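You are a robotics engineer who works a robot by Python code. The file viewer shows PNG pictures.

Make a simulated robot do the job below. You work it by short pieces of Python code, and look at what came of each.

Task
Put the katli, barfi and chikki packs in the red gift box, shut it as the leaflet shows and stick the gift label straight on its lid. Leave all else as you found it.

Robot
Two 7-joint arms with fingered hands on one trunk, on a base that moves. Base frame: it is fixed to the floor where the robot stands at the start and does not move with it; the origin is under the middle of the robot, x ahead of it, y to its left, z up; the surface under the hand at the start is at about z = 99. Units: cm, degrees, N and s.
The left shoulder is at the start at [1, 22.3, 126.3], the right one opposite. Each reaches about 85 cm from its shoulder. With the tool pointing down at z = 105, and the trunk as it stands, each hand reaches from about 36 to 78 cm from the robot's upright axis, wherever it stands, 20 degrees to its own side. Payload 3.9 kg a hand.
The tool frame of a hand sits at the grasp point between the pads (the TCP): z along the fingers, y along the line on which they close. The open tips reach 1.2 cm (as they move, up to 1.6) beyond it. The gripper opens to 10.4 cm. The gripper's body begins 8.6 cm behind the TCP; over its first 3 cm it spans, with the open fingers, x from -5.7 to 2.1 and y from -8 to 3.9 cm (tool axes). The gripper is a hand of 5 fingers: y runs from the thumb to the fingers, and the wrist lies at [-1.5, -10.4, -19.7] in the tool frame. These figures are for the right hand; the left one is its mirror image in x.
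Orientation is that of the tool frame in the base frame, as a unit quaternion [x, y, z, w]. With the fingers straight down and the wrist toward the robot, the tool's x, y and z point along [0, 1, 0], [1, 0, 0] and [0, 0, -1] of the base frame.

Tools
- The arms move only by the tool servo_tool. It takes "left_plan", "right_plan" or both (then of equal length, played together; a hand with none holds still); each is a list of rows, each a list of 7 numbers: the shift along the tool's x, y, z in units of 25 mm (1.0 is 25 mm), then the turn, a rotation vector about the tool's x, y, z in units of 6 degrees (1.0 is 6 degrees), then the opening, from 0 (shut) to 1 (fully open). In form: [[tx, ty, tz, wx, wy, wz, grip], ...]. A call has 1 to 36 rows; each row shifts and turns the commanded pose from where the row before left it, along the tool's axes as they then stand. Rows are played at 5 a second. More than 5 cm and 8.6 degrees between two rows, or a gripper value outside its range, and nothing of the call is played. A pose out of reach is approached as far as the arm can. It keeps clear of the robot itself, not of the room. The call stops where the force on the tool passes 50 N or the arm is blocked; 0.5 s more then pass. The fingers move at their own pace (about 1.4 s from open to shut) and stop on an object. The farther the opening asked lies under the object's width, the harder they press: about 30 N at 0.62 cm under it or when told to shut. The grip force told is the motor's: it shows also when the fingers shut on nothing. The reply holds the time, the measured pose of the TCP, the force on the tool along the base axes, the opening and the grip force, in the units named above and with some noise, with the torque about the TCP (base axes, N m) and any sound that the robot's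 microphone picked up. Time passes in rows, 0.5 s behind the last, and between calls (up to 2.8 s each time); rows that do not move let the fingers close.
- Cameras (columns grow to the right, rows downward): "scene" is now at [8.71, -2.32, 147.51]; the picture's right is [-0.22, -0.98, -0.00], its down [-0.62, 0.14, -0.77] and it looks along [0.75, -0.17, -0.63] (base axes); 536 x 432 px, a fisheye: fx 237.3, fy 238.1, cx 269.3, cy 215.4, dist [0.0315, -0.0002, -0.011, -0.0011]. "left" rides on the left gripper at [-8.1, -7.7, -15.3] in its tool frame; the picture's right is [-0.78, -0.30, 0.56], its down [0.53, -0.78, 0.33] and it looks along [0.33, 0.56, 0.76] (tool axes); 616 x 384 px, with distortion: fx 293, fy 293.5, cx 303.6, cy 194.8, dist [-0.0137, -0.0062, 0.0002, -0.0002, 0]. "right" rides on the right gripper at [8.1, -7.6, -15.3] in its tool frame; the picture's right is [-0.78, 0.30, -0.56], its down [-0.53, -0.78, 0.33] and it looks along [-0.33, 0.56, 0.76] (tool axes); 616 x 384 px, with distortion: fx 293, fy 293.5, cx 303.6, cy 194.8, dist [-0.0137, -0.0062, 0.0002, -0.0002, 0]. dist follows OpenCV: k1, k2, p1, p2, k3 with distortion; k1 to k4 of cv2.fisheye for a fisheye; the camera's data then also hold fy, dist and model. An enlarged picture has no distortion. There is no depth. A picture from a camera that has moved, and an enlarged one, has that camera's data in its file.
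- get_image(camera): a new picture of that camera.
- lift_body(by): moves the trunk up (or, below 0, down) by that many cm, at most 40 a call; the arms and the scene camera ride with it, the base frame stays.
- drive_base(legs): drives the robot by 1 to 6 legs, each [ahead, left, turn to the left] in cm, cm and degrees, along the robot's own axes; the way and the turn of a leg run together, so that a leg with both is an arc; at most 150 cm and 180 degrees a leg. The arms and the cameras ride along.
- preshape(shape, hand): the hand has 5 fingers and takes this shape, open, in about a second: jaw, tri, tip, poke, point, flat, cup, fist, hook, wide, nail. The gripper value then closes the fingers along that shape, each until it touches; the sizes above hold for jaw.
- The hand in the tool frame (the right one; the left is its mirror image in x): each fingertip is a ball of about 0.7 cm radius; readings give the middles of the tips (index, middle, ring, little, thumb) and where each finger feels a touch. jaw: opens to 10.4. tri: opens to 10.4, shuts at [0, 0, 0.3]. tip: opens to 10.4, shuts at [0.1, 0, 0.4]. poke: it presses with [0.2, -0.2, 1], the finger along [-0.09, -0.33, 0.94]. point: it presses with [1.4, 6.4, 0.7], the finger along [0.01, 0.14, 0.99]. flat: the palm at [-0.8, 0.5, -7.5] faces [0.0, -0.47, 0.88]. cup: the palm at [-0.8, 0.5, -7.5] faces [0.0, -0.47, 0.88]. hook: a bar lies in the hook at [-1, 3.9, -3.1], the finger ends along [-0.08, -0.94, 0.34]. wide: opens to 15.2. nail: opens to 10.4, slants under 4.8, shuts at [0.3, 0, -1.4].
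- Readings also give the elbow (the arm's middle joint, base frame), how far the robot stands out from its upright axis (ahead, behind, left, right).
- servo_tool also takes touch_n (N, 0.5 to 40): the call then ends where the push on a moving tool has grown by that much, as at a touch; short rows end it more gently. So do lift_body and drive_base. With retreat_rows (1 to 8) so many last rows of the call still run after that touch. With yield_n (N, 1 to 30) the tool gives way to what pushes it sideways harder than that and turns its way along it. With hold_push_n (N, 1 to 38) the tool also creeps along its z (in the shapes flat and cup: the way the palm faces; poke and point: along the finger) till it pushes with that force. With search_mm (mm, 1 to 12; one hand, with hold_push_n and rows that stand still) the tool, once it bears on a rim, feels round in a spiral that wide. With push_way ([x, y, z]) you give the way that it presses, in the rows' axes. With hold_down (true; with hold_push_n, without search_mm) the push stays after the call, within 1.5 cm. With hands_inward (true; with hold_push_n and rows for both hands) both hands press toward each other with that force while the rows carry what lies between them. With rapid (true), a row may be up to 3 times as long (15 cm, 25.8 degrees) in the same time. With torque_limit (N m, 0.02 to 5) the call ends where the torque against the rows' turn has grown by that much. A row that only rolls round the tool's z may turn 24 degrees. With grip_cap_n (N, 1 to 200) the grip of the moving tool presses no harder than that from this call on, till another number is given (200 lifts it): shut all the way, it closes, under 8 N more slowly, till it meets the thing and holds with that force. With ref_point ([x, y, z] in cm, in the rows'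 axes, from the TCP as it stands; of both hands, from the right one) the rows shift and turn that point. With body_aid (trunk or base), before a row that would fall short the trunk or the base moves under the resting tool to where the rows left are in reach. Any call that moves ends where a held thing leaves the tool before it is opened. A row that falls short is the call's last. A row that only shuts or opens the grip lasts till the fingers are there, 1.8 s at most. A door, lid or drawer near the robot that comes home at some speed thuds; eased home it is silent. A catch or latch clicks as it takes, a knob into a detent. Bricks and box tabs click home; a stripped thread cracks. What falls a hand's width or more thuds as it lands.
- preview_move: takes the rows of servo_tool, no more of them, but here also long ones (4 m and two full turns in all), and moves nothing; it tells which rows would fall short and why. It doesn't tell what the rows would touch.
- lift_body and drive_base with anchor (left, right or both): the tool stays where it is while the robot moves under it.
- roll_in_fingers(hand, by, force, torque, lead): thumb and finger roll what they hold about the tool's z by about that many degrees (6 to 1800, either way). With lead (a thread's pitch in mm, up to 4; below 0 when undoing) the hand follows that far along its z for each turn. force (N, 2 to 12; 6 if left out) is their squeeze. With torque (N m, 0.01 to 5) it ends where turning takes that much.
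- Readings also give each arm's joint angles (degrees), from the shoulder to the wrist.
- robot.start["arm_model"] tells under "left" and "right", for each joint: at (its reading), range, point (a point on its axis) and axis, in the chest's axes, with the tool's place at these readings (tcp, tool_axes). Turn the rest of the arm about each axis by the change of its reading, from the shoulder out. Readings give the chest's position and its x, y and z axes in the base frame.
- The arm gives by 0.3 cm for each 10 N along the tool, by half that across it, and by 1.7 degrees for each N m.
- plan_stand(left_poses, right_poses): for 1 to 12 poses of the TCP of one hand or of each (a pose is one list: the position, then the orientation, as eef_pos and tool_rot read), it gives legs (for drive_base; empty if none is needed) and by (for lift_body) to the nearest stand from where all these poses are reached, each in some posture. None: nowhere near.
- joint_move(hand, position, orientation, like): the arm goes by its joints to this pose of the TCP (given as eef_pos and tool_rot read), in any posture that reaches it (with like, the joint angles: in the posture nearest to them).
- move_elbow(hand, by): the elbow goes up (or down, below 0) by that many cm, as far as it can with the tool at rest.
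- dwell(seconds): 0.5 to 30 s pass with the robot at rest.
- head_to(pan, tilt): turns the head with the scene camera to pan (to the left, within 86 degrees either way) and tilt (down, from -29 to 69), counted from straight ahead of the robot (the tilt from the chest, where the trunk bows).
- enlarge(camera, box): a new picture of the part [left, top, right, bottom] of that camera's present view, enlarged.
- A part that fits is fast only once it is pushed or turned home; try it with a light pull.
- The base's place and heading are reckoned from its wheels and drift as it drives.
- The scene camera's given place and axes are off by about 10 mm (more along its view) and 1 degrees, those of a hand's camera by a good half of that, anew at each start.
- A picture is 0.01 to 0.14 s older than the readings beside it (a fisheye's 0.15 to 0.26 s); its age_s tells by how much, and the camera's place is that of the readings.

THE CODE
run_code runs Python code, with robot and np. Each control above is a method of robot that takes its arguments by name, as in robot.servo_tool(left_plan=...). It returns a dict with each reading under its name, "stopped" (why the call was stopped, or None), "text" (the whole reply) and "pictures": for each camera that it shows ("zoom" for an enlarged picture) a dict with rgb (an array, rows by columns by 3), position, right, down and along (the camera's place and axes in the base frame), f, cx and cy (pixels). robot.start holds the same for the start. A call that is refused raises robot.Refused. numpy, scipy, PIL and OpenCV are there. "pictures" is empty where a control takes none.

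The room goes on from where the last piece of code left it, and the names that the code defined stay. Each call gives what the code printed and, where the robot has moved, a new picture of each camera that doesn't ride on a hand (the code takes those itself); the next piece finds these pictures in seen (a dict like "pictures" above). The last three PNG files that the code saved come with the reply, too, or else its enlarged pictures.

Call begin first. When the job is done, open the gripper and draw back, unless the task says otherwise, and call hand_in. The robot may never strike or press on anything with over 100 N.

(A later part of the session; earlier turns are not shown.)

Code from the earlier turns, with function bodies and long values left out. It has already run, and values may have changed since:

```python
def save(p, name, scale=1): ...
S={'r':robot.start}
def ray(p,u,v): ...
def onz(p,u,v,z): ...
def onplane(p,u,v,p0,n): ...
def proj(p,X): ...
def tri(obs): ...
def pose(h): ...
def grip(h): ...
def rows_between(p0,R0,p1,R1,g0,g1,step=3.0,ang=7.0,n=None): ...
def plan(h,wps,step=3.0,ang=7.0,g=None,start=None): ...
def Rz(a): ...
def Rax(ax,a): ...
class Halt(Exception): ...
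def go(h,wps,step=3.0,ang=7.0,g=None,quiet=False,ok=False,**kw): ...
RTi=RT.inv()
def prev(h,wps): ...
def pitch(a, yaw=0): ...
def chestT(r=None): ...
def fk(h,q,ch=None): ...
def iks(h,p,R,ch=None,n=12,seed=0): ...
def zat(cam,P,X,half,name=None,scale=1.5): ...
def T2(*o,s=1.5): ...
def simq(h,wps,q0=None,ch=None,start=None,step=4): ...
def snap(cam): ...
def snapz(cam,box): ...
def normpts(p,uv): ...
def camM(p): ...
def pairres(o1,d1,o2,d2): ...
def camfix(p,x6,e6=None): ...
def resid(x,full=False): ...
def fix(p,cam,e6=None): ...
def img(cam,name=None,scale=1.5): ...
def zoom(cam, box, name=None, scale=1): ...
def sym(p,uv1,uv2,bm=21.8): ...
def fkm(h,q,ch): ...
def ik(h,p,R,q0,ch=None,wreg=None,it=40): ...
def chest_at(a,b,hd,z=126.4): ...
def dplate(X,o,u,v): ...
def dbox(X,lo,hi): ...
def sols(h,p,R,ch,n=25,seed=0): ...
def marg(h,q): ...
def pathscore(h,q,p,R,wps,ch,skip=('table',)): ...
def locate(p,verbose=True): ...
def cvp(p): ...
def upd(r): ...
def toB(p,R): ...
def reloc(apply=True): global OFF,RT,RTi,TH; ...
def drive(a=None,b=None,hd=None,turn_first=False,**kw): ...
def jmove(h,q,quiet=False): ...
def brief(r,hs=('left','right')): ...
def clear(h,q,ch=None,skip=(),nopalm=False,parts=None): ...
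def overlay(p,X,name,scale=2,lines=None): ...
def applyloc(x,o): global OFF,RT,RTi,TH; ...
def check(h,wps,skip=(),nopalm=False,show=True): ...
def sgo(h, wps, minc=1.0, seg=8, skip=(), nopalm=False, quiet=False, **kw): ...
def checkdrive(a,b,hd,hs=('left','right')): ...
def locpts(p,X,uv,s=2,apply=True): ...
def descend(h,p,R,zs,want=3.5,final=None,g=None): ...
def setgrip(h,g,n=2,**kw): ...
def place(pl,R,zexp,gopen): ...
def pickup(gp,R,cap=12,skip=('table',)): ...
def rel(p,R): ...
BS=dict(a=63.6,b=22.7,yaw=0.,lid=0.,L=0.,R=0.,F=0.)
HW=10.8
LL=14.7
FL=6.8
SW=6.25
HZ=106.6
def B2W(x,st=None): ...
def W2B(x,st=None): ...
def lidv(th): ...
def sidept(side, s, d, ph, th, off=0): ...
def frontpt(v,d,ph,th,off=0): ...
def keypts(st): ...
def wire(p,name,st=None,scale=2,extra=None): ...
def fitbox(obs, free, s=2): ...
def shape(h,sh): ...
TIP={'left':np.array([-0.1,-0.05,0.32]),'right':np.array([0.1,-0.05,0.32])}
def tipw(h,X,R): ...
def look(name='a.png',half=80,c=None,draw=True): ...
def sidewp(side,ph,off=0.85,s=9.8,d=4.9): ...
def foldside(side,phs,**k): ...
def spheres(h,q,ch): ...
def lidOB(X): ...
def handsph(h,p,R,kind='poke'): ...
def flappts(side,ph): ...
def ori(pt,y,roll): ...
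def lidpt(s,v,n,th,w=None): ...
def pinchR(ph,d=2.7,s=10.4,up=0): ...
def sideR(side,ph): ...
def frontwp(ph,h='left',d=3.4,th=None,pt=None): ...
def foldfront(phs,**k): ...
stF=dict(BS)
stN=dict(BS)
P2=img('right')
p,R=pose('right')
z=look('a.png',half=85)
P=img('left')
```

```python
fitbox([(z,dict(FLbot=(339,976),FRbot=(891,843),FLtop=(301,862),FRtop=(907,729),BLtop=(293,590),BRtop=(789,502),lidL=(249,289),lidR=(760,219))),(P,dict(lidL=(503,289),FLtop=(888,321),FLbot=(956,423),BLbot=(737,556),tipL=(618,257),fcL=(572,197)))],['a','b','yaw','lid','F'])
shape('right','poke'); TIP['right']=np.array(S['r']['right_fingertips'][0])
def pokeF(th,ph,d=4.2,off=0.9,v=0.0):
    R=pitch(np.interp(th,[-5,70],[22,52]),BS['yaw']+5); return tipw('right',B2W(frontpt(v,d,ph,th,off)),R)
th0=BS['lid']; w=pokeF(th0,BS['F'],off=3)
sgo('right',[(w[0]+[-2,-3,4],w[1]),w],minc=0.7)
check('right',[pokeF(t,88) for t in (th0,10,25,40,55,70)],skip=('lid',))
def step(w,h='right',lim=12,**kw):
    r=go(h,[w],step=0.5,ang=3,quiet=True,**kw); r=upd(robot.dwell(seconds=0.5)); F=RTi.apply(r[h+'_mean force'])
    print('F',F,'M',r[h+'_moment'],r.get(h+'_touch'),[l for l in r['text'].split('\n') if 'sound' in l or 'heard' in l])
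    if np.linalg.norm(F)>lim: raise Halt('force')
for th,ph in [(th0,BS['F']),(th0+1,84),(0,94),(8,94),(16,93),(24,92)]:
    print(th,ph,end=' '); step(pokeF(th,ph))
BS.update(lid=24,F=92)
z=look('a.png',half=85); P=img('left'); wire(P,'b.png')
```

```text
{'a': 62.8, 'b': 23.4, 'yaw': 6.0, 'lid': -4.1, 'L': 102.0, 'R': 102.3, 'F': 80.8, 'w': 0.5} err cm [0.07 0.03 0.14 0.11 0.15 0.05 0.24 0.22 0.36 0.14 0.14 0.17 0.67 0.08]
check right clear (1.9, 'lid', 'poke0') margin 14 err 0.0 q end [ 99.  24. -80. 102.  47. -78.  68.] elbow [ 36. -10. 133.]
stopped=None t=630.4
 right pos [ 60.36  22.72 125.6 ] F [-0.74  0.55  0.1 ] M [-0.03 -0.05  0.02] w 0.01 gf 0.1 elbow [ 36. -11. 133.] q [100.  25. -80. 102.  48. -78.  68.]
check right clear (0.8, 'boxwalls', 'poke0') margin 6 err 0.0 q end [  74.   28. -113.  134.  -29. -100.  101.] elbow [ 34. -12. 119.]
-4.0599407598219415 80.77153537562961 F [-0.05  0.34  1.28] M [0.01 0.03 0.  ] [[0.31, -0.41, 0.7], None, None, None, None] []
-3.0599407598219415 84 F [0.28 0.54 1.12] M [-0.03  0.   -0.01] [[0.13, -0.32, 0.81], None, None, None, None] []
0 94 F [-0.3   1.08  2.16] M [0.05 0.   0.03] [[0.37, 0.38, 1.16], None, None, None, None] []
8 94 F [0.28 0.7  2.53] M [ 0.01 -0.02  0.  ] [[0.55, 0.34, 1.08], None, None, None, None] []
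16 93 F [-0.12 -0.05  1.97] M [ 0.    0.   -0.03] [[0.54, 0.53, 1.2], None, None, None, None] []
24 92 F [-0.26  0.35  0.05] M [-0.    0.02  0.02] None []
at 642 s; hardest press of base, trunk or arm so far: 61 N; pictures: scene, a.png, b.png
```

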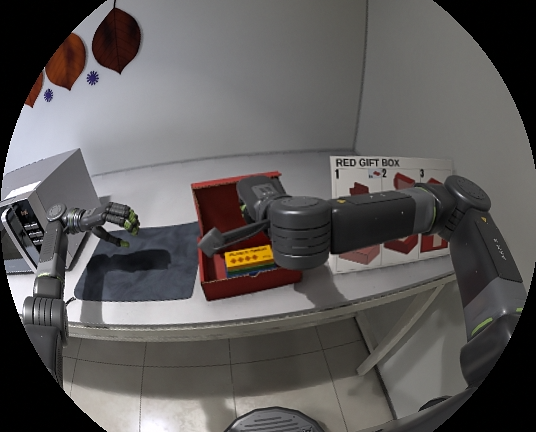

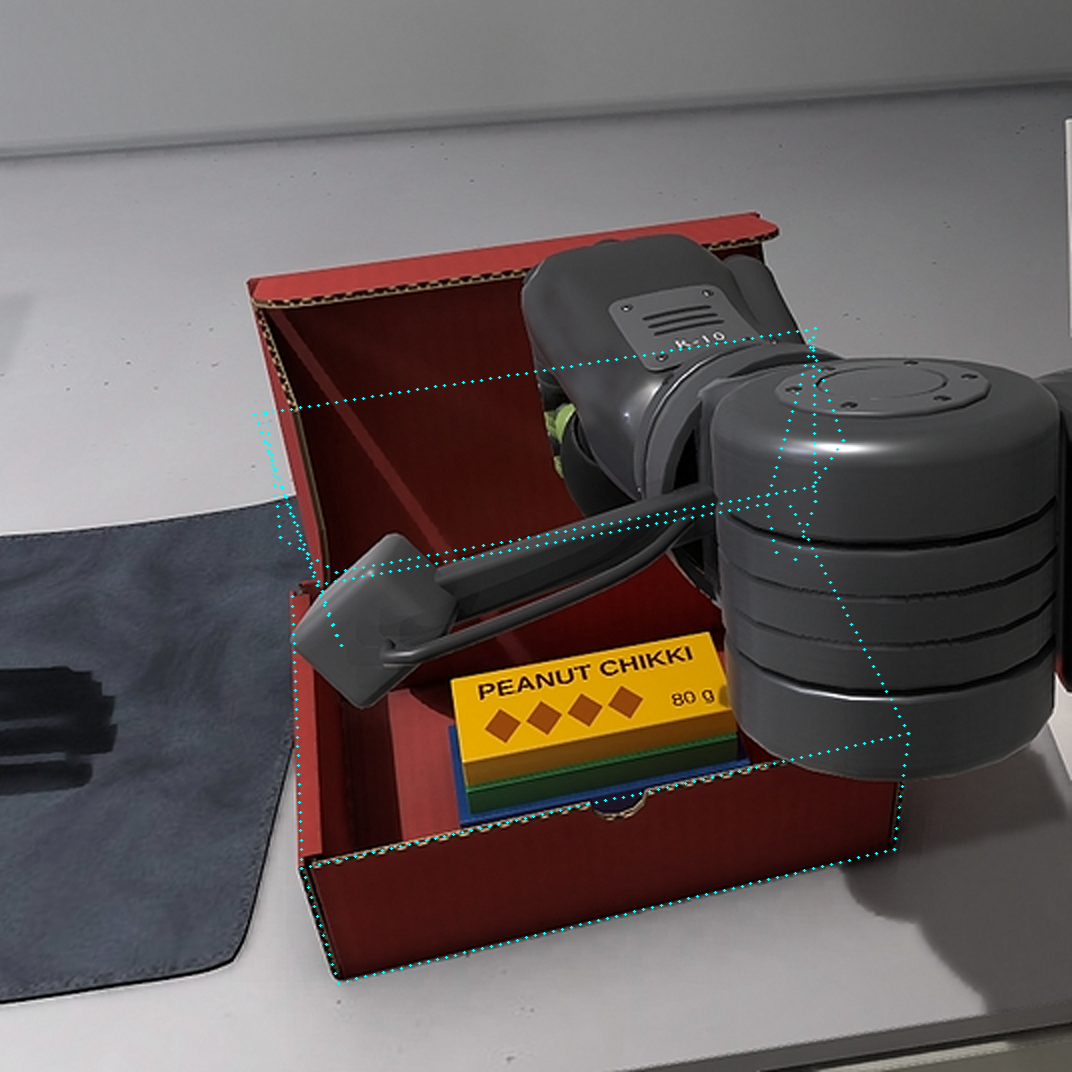

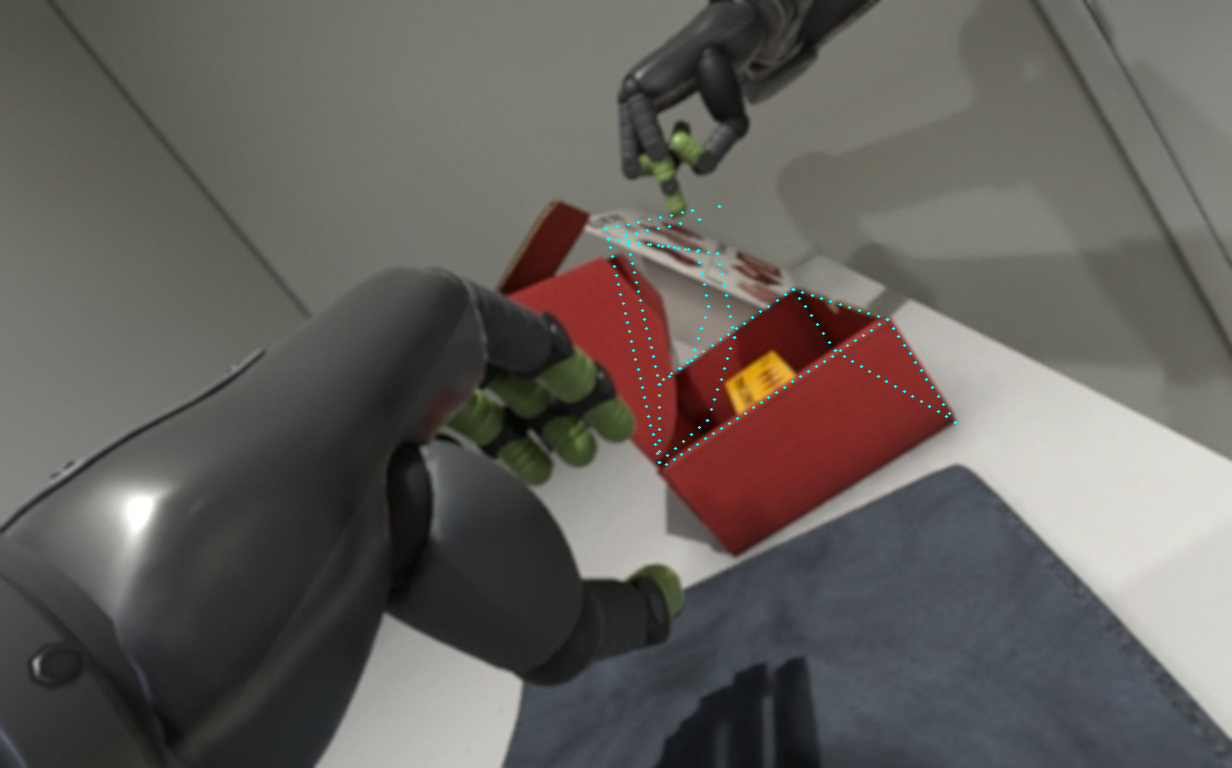

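```python
BS.update(lid=-6,F=78)
fitbox([(z,dict(FLbot=(339,980),FLtop=(300,867),BLtop=(292,594),lidL=(248,281),lidR=(757,213))),(P,dict(FLtop=(890,319),FLbot=(956,420),BLbot=(737,555),tipL=(611,259),fcL=(558,201),FRtop=(797,289)))],['a','b','yaw','lid'])
p,R=pose('right'); sgo('right',[(p+[-6,-3,3],R),([44,18,133],pitch(10,10))],skip=('lid',),quiet=True)
r=shape('right','flat'); print(r['right_fingertips'])
CF=np.array([-1,8.1,-2.46])
def flatwp(th,press=0.0,pt=None,v=0):
    pt=np.interp(th,[-5,25,70,90],[8,4,4,10]) if pt is None else pt
    R=pitch(pt,BS['yaw']); X=B2W(lidpt(LL+0.1,v,-0.1,th))+R.apply([0,-0.47,0.88])*press
    return (X-R.apply(CF),R)
w=flatwp(BS['lid'],-2.5)
sgo('right',[(w[0]+[0,0,3],w[1]),w],skip=('lid',))
check('right',[flatwp(t) for t in (0,20,40,60,75)],skip=('lid',))
r=go('right',[flatwp(BS['lid'],0.8)],step=0.2,touch_n=2,ok=True)
print('press at touch',np.dot(pose('right')[0]-flatwp(BS['lid'])[0],w[1].apply([0,-0.47,0.88])))
P=img('left'); wire(P,'b.png')
```

```text
{'a': 62.7, 'b': 23.4, 'yaw': 5.8, 'lid': -7.2, 'L': 102.0, 'R': 102.3, 'F': 78, 'w': 0.5} err cm [0.17 0.07 0.12 0.22 0.26 0.14 0.11 0.07 0.76 0.22 0.33]
[[1.15, 9.45, -2.12], [-1.11, 10.34, -1.7], [-3.37, 9.13, -1.91], [-5.61, 6.75, -2.87], [4.41, 5.55, -4.77]]
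check right clear (15.9, 'boxwalls', 'finger') margin 15 err 0.0 q end [ 99.  19. -81.  96.  57. -85.  70.] elbow [ 37.  -7. 132.]
stopped=None t=650.9
 right pos [ 58.23  23.88 119.96] F [-0.43  0.11 -0.4 ] M [-0.   -0.03  0.02] w 0.01 gf 0.1 elbow [ 37.  -8. 132.] q [ 99.  19. -81.  97.  57. -85.  71.]
check right clear (3.1, 'boxwalls', 'finger') margin 11 err 0.0 q end [ 88.  24. -92. 133.  45. -98. 100.] elbow [ 37. -10. 126.]
stopped=stopped in row 15 (right hand): the force on the tool changed by as much as was asked; the commanded pose now lies on the row's line, as far along as the tool got t=654.4
 right pos [ 57.41  23.96 117.82] F [-0.44 -0.31  0.  ] M [0.   0.   0.01] w 9.59 gf 0.1 elbow [ 37.  -8. 131.] q [ 96.  20. -82. 100.  55. -85.  72.]
press at touch -0.11511574258812249
at 654 s; hardest press of base, trunk or arm so far: 61 N; pictures: scene, b.png
```

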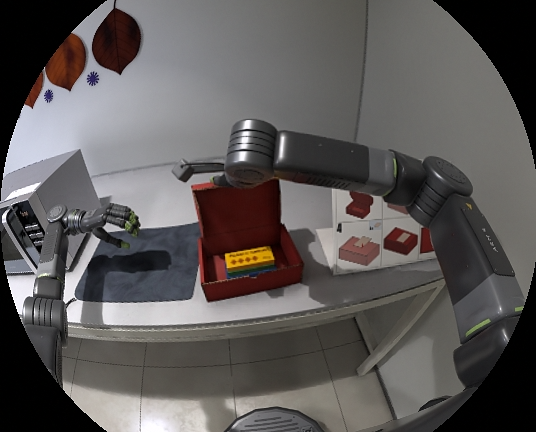

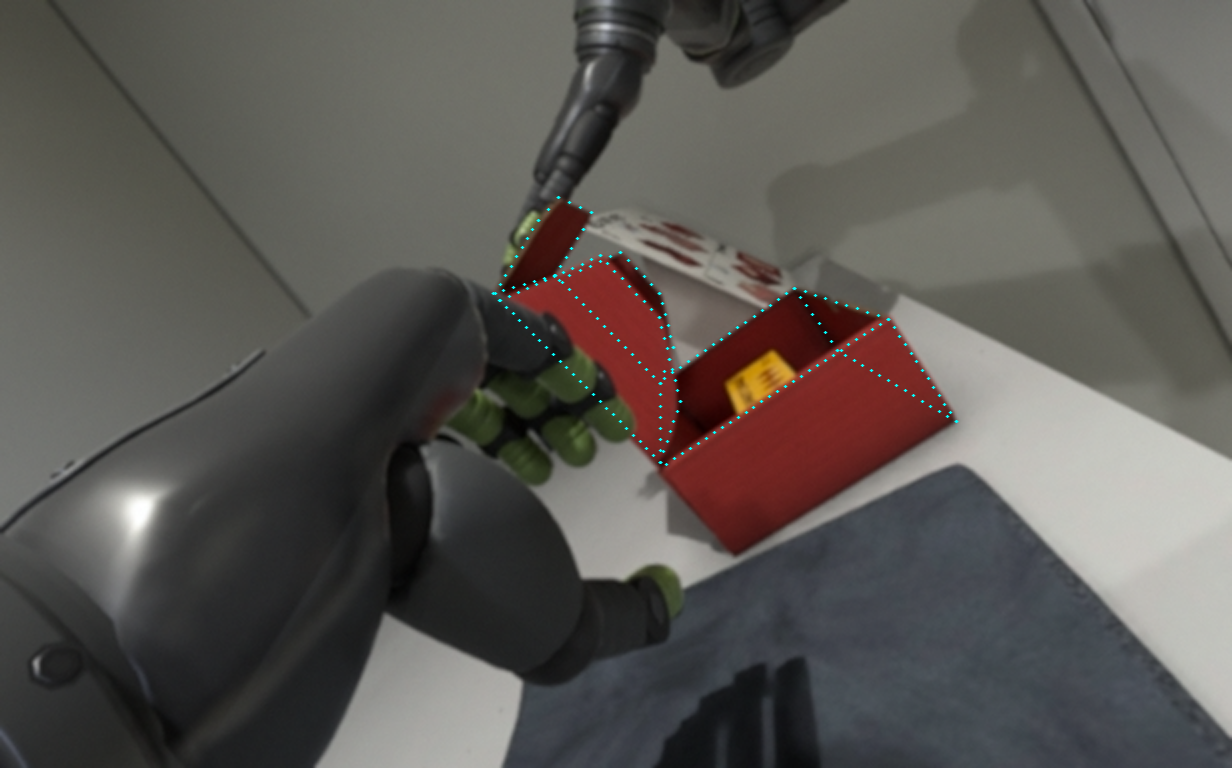

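```python
for th,pr in [(BS['lid'],0.25),(-2,0.3),(4,0.35),(10,0.35)]:
    print(th,end=' '); step(flatwp(th,pr))
BS.update(lid=10); P=img('left'); wire(P,'a.png')
for th,pr in [(17,0.35),(25,0.35)]:
    print(th,end=' '); step(flatwp(th,pr))
BS.update(lid=25); P=img('left'); wire(P,'b.png')
```

```text
-7.18172814629818 F [-0.48  0.8   1.33] M [-0.02 -0.11  0.11] [None, None, None, [-5.49, 7.4, -3.12], [3.87, 5.43, -4.08]] []
-2 F [ 0.47 -0.48  1.41] M [-0.03 -0.06 -0.01] [None, None, None, [-5.51, 7.4, -3.24], None] []
4 F [0.49 0.54 1.79] M [-0.07 -0.05  0.08] [None, None, None, [-5.58, 7.45, -3.06], None] []
10 F [ 0.71 -0.07  1.42] M [ 0.02 -0.08 -0.02] [[1.22, 8.7, -2.7], None, None, None, None] []
17 F [0.81 0.52 2.54] M [-0.   -0.17  0.05] [[1.24, 8.52, -2.78], None, [-3.27, 8.55, -2.82], None, None] []
25 F [ 0.25 -0.26  2.64] M [ 0.06 -0.18 -0.02] [[1.16, 8.37, -2.87], None, None, None, None] []
at 665 s; hardest press of base, trunk or arm so far: 61 N; pictures: scene, a.png, b.png
```

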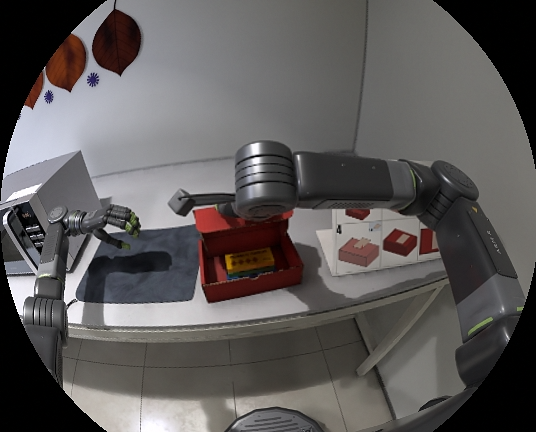

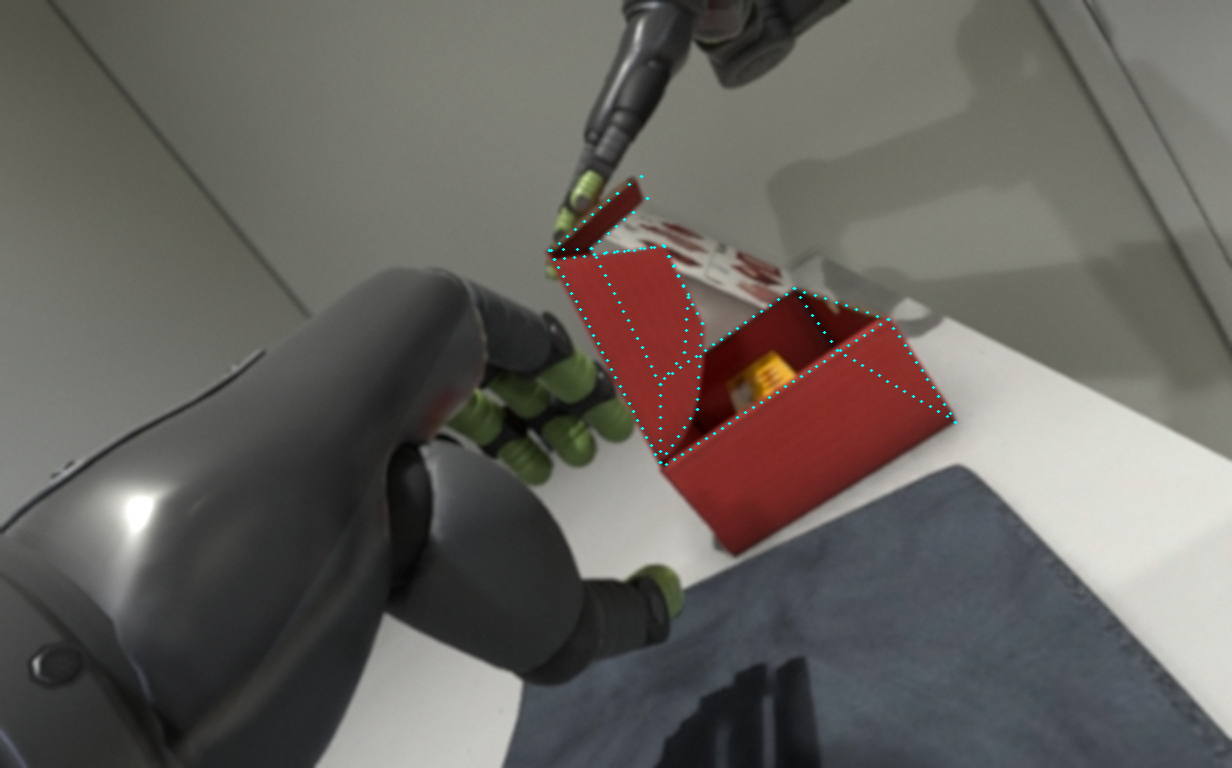

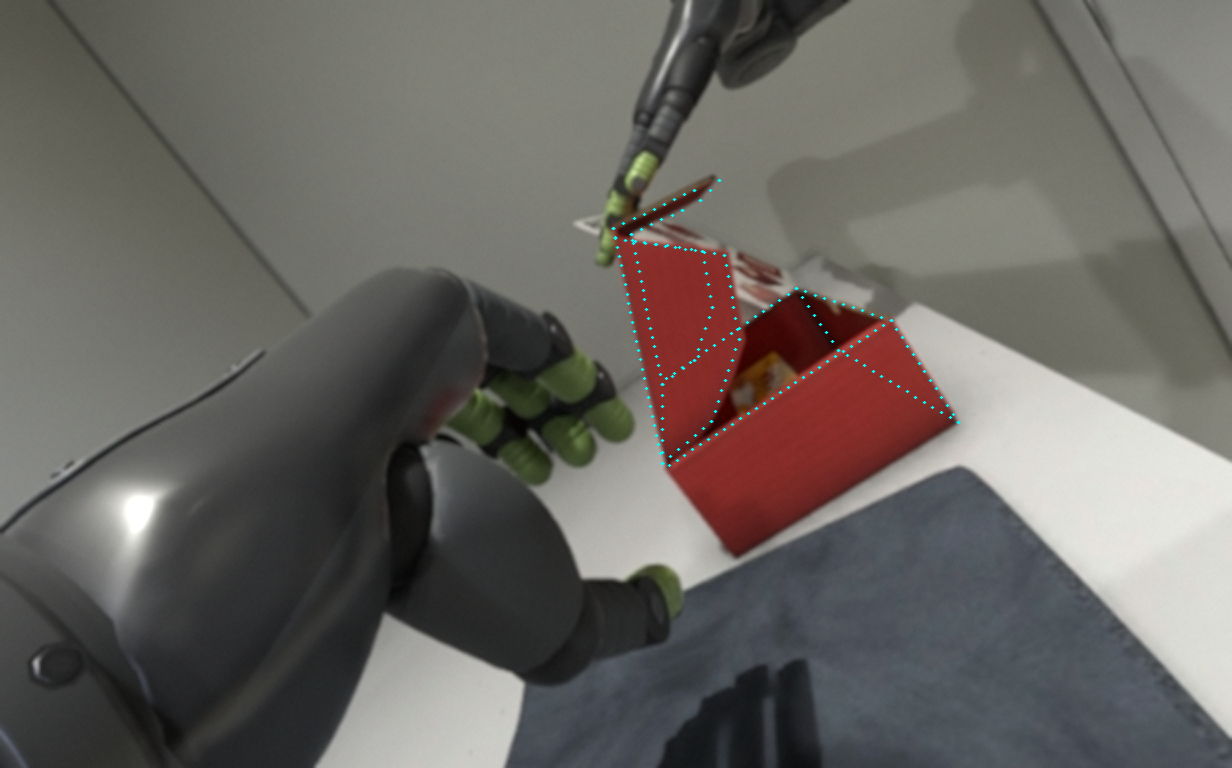

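```python
for th in (33,42,50):
    print(th,end=' '); step(flatwp(th,0.2),lim=7)
BS.update(lid=50); P=img('left'); wire(P,'a.png')
for th in (58,65,72):
    print(th,end=' '); step(flatwp(th,0.1),lim=7)
BS.update(lid=72); P=img('left'); wire(P,'b.png'); z=look('c.png',half=60,c=B2W([-8,0,106]))
```

```text
33 F [ 1.34 -0.18  1.12] M [-0.   -0.04 -0.04] [[1.14, 8.38, -2.87], None, None, None, None] []
42 F [ 1.37 -0.51  1.06] M [ 0.02  0.02 -0.08] [[1.22, 8.52, -2.82], None, None, None, None] []
50 F [0.26 0.71 1.67] M [ 0.01 -0.08  0.01] [[1.1, 7.78, -2.57], None, None, None, None] []
58 F [ 1.51 -0.35  0.93] M [ 0.01 -0.05 -0.04] [[1.22, 9.28, -1.98], None, [-3.27, 9.35, -1.88], None, None] []
65 F [ 1.44 -0.21  1.17] M [-0.04 -0.08  0.  ] [[1.19, 9.25, -1.83], None, [-3.15, 9.48, -1.93], None, None] []
72 F [ 0.81 -0.18  1.17] M [-0.01 -0.11 -0.01] [[1.19, 9.37, -1.8], [-1.09, 10.42, -1.46], None, None, None] []
at 677 s; hardest press of base, trunk or arm so far: 61 N; pictures: scene, a.png, b.png, c.png
```

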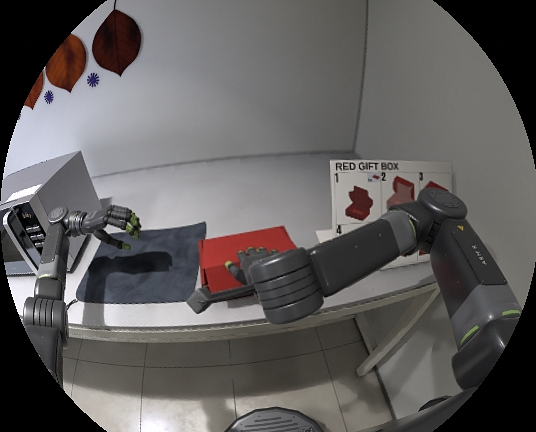

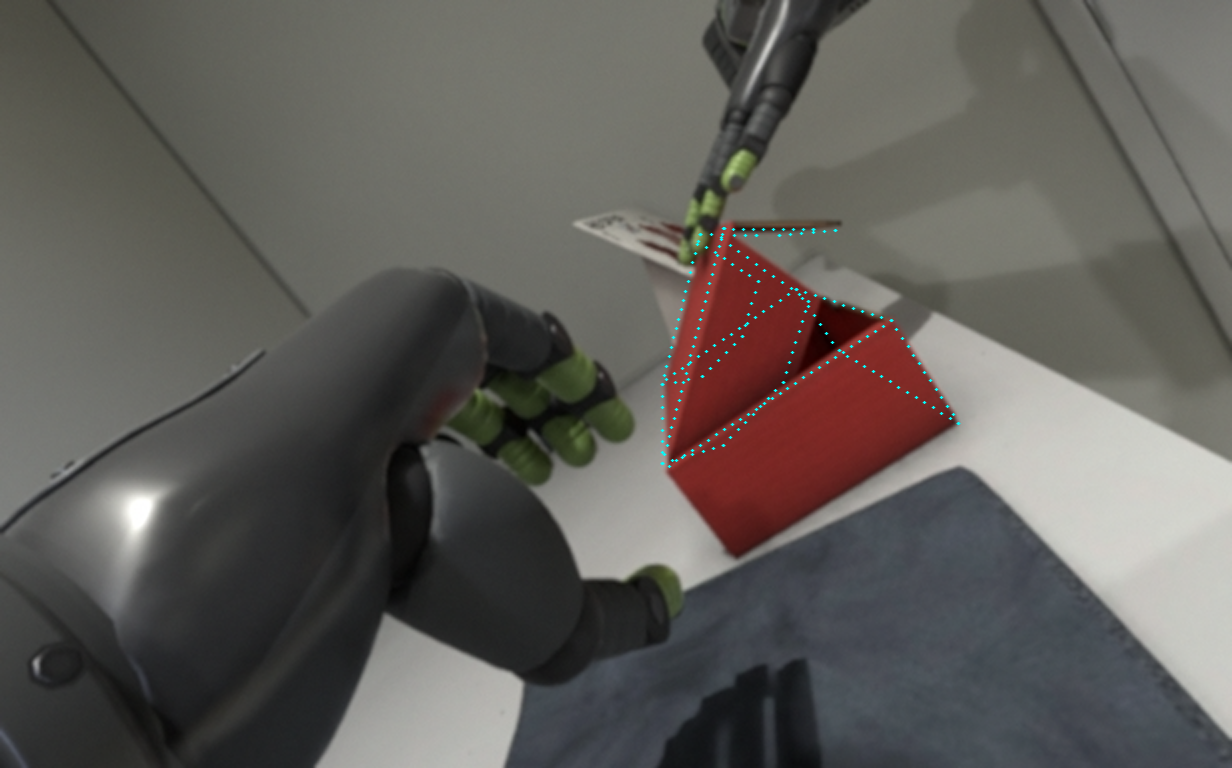

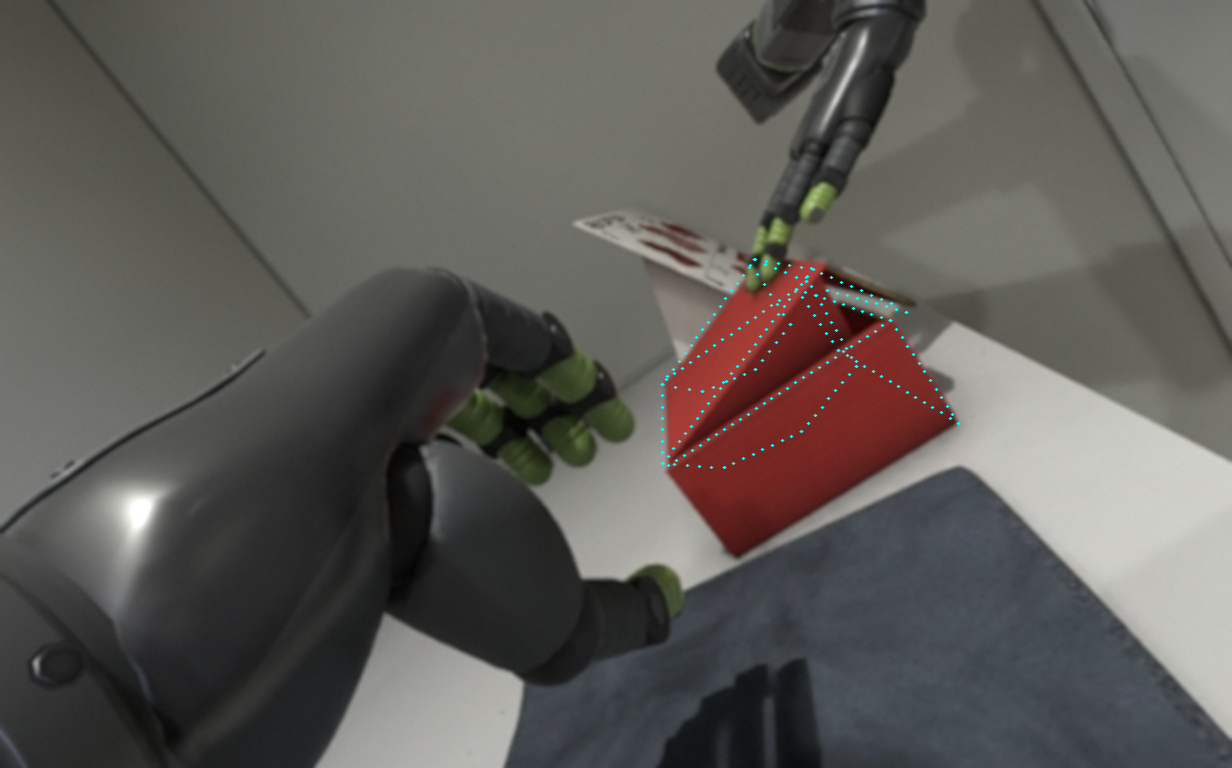

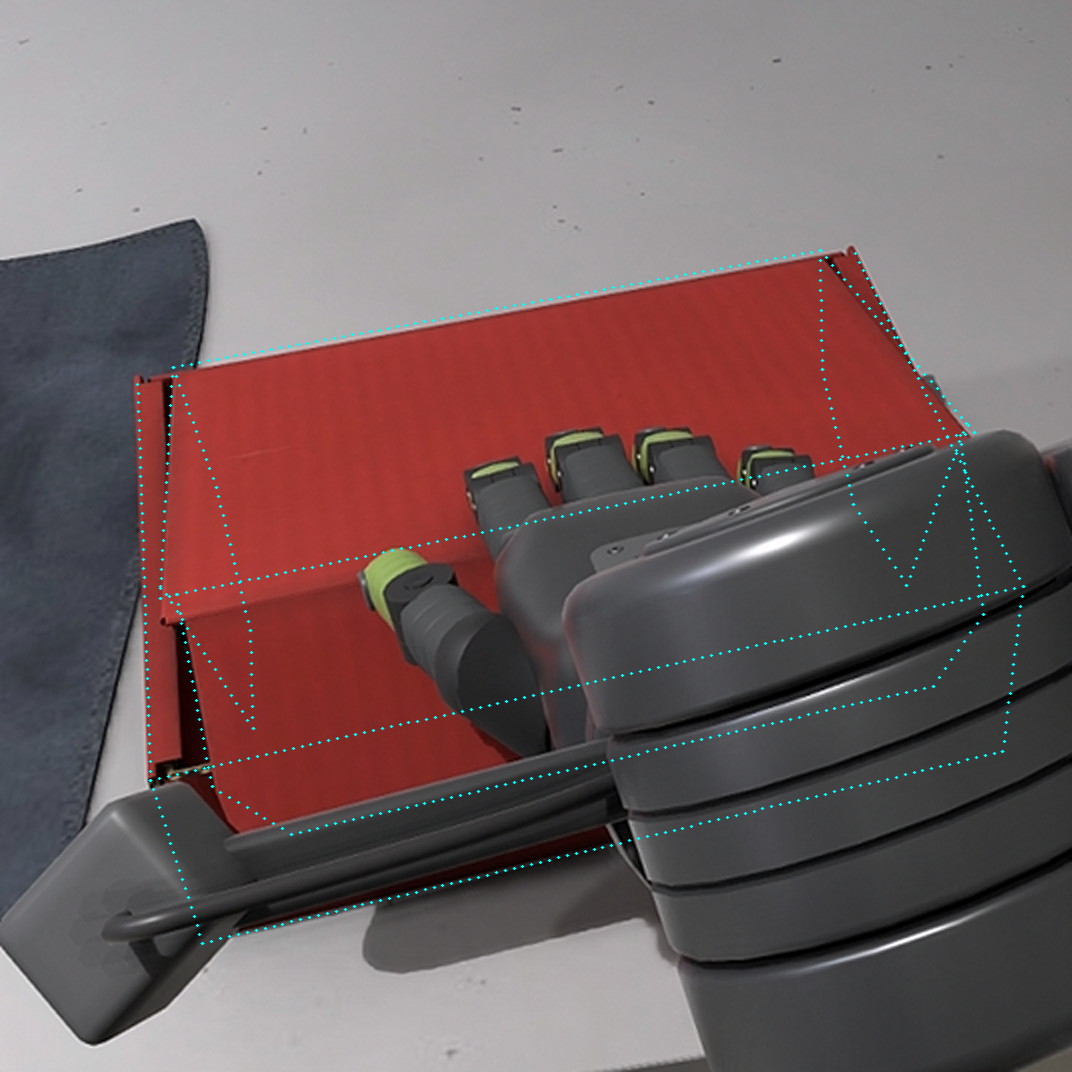

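```python
BS['w']=0.05
upd(robot.dwell(seconds=3))
go('right',[flatwp(t,0) for t in (60,48,36,26)]+[flatwp(22,-3)],step=1,quiet=True)
p,R=pose('right'); sgo('right',[(p+[-3,-14,4],pitch(10,20))],skip=('lid',),quiet=True)
BS['lid']=36
z=look('a.png',half=65,c=B2W([-8,0,108])); P=img('left'); Pz=zat('left',P,B2W([-10,8,110]),80,None); wire(Pz,'b.png')
```

```text
at 688 s; hardest press of base, trunk or arm so far: 61 N; pictures: scene, a.png, b.png
```

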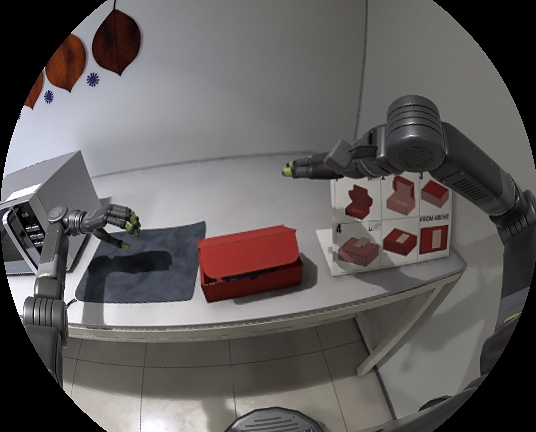

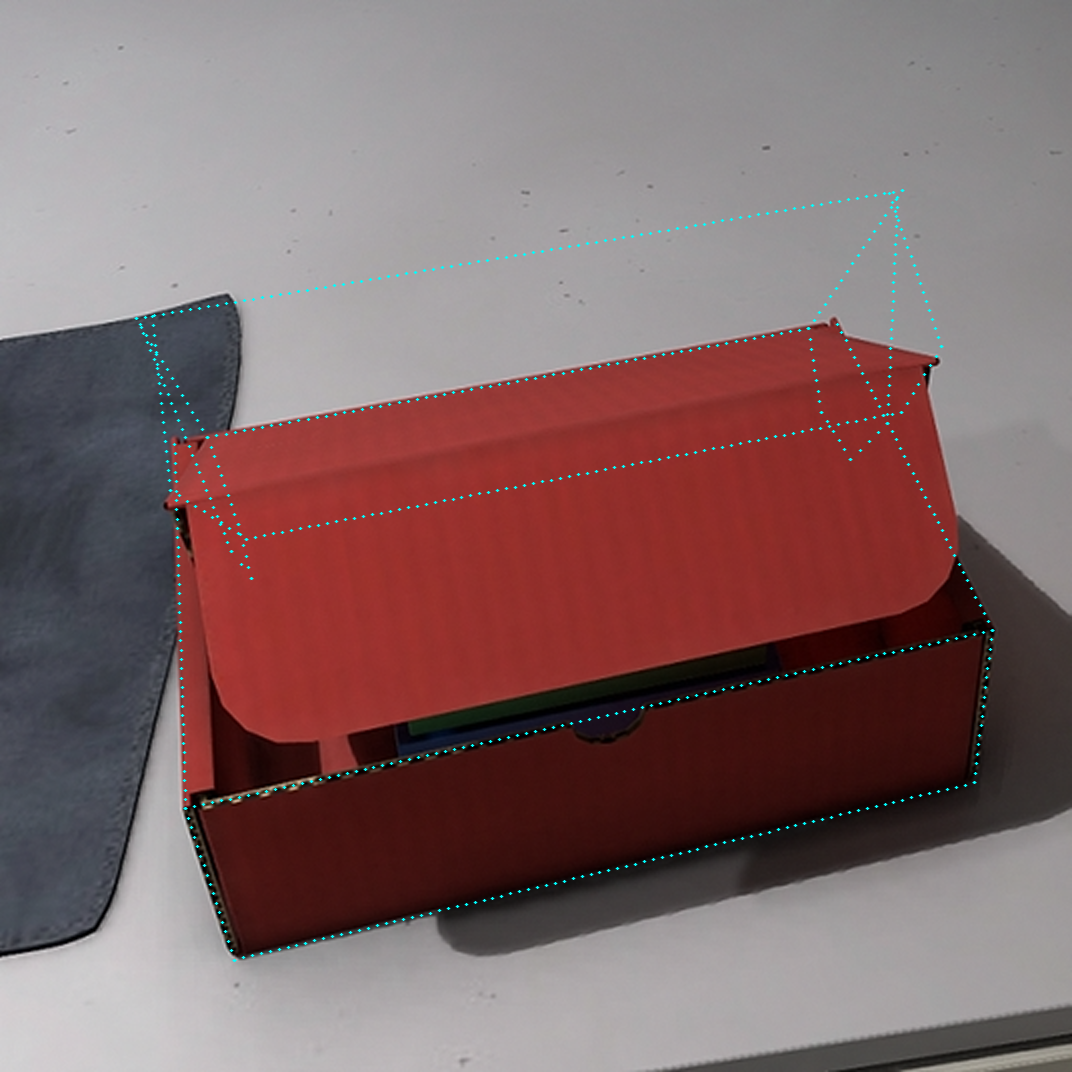

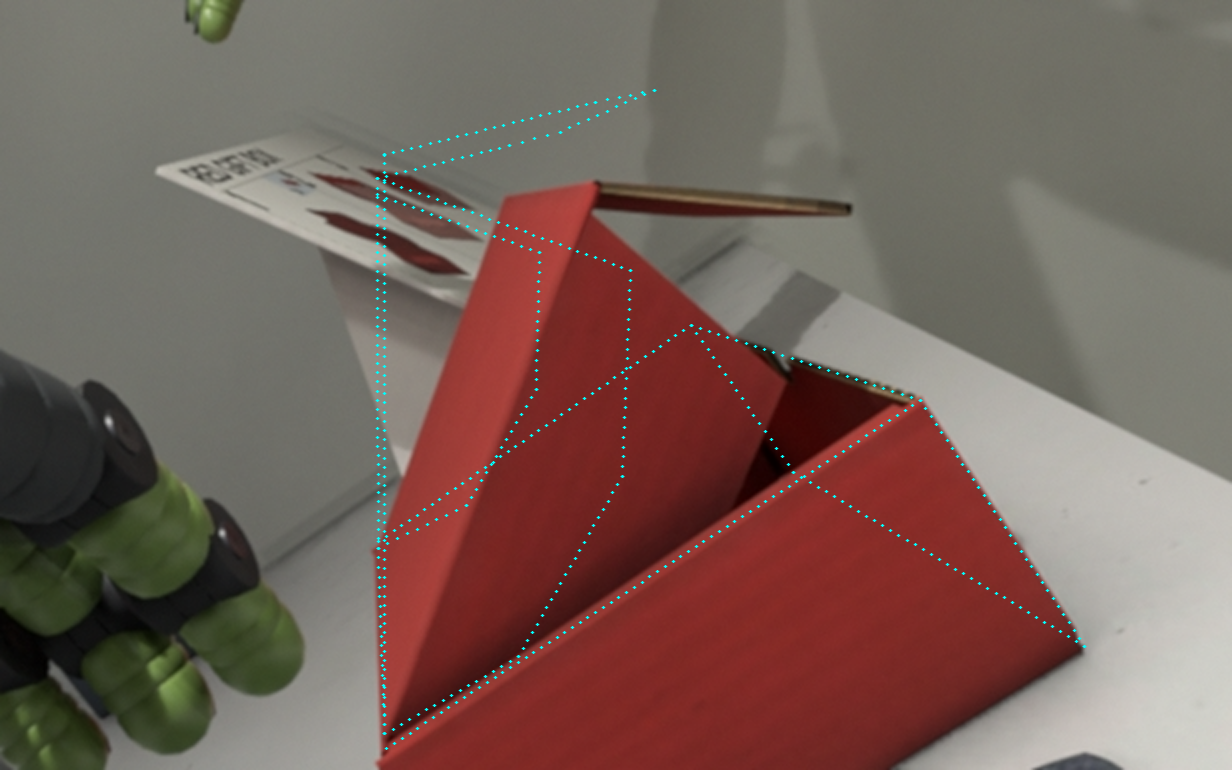

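```python
fitbox([(z,dict(FLbot=(238,960),FRbot=(977,785),FLtop=(185,806),FRtop=(995,630),BLtop=(173,440),BRtop=(836,320),lidL=(165,505),lidR=(940,359),fcL=(272,744),fcR=(905,611))),(Pz,dict(FLtop=(925,403),FLbot=(1086,647),BLtop=(378,764),lidL=(597,185),lidR=(503,203),tipL=(787,375),fcL=(850,209)))],['a','b','yaw','lid','F','L'])
for k,a,b in [('lidL',(165,505),(597,184)),('lidR',(940,359),(503,200)),('fcL',(272,744),(850,209)),('FLtop',(185,806),(925,403)),('BLtop',(173,440),(378,764))]:
    X,e=T2((z,*a),(Pz,*b),s=2); print(k,W2B(X),W2B(keypts(BS)[k]),e)
wire(Pz,'b.png'); wire(z,'a.png')
```

```text
{'a': 62.7, 'b': 23.4, 'yaw': 5.8, 'lid': 55.5, 'L': 94.5, 'R': 102.3, 'F': 77.0, 'w': 0.1} err cm [0.18 0.19 0.07 0.14 0.13 0.13 0.09 0.14 0.36 0.38 0.15 0.05 0.44 0.16 0.23 0.22 0.12]
lidL [-12.18  10.76 114.87] [-12.06  10.8  114.93] [0.03, 0.03]
lidR [-12.01 -10.98 114.83] [-12.06 -10.8  114.93] [0.03, 0.03]
fcL [-16.99   8.99 110.46] [-17.07   8.7  110.34] [0.04, 0.04]
FLtop [-15.16  11.94 106.33] [-15.15  11.95 106.4 ] [0.08, 0.08]
BLtop [  0.4   11.94 106.38] [ -0.   11.9 106.6] [0.01, 0.01]
at 688 s; hardest press of base, trunk or arm so far: 61 N; pictures: b.png, a.png
```

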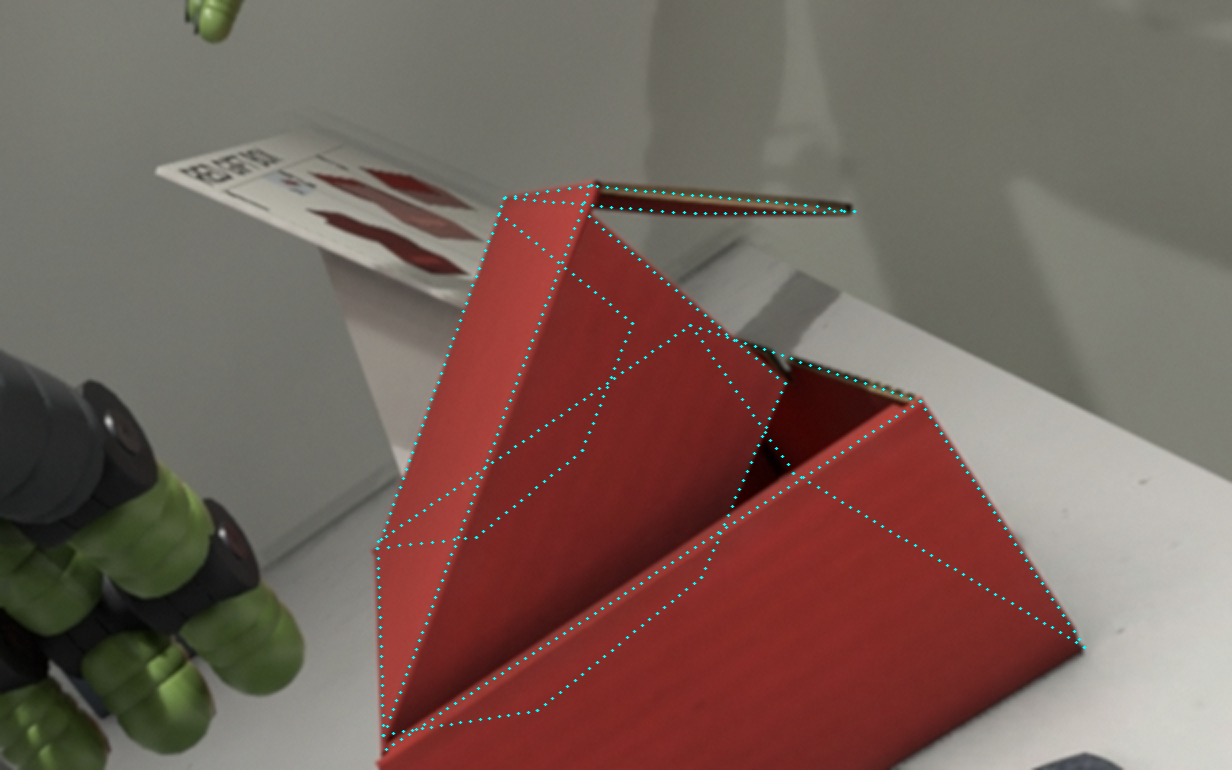

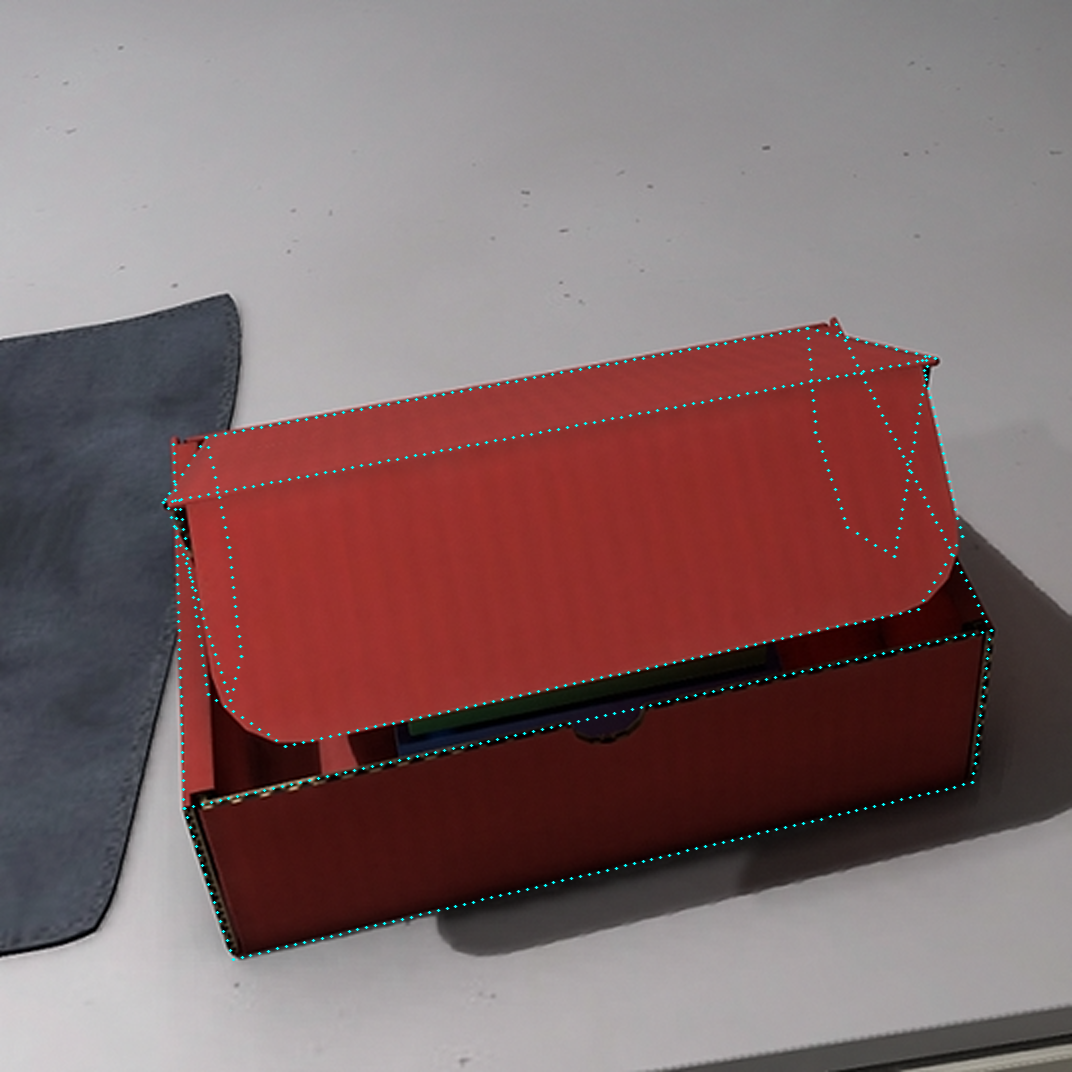

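```python
import inspect
s=img('scene','s.png',2)
z=look('a.png',half=70)
l=img('left'); wire(l,'l.png')
brief(S['r'])
print(LL,FL,HW,HZ,SW)
print(TIP)
print(S['r']['text'])
```

```text
stopped=None t=688.2
 left pos [ 58.14  51.95 112.15] F [-0.63  0.06 -0.3 ] M [-0.02  0.01  0.04] w 4.08 gf 0.1 elbow [ 31.  64. 115.] q [  59.   35.  -16.   41.  116. -108.  -82.]
 right pos [ 47.5    8.93 123.97] F [-0.49 -0.11  0.3 ] M [-0.    0.01  0.02] w 0.01 gf 0.0 elbow [ 26. -24. 131.] q [ 98.  54. -68. 126.  73. -80.  52.]
  > left_mean force: [0.24, 0.0, -0.3]
  > right_mean force: [-0.27, 0.04, 0.14]
14.7 6.8 10.8 106.6 6.25
{'left': array([-0.13, -0.06,  0.33]), 'right': array([0.24, 0.38, 0.38])}
time_s: 688.2
left_eef_pos: [68.36, 38.4, 112.15]
left_tool_rot: [0.917, -0.118, -0.046, 0.379]
left_contact_force: [-0.6, 0.2, -0.3]
left_mean force: [0.24, 0.0, -0.3]
left_moment: [-0.02, 0.01, 0.04]
left_gripper_width: 4.08
left_gripper_force: 0.1
left_shape: jaw
left_fingertips: [[-0.58, 2.83, 0.41], [1.16, 2.75, 0.39], [2.82, 2.79, -0.03], [4.18, 3.06, -1.26], [0.01, -2.89, 0.32]]
left_joint angles: [59.0, 34.6, -15.9, 41.3, 116.2, -108.3, -82.5]
left_elbow: [44.99, 56.03, 115.37]
right_eef_pos: [48.52, -1.23, 123.97]
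right_tool_rot: [0.659, 0.747, 0.065, 0.056]
right_contact_force: [-0.5, 0.0, 0.3]
right_mean force: [-0.27, 0.04, 0.14]
right_moment: [0.0, 0.01, 0.02]
right_gripper_width: 0.01
right_gripper_force: 0.0
right_shape: flat
right_fingertips: [[1.19, 9.51, -2.39], [-1.13, 10.3, -1.48], [-3.18, 9.78, -2.45], [-5.35, 7.54, -3.6], [4.15, 5.64, -4.69]]
right_joint angles: [97.6, 54.3, -68.4, 126.3, 73.3, -80.5, 52.3]
right_elbow: [20.38, -28.62, 131.28]
trunk travel left (down, up): [-39.2, -0.1]
robot x, y, heading: [10.43, 22.87, -13.8]
stands out: [58.6, 30.0, 54.6, 54.9]
chest position: [8.0, 23.53, 127.59]
chest axes: [[0.9719, -0.2354, -0.0018], [0.2354, 0.9719, -0.0004], [0.0018, -0.0001, 1.0]]
head pan, tilt: [-7.9, 36.1]
hardest press of base, trunk or arm so far: 61 N
stops so far: 2
at 688 s; hardest press of base, trunk or arm so far: 61 N; pictures: scene, s.png, a.png, l.png
```

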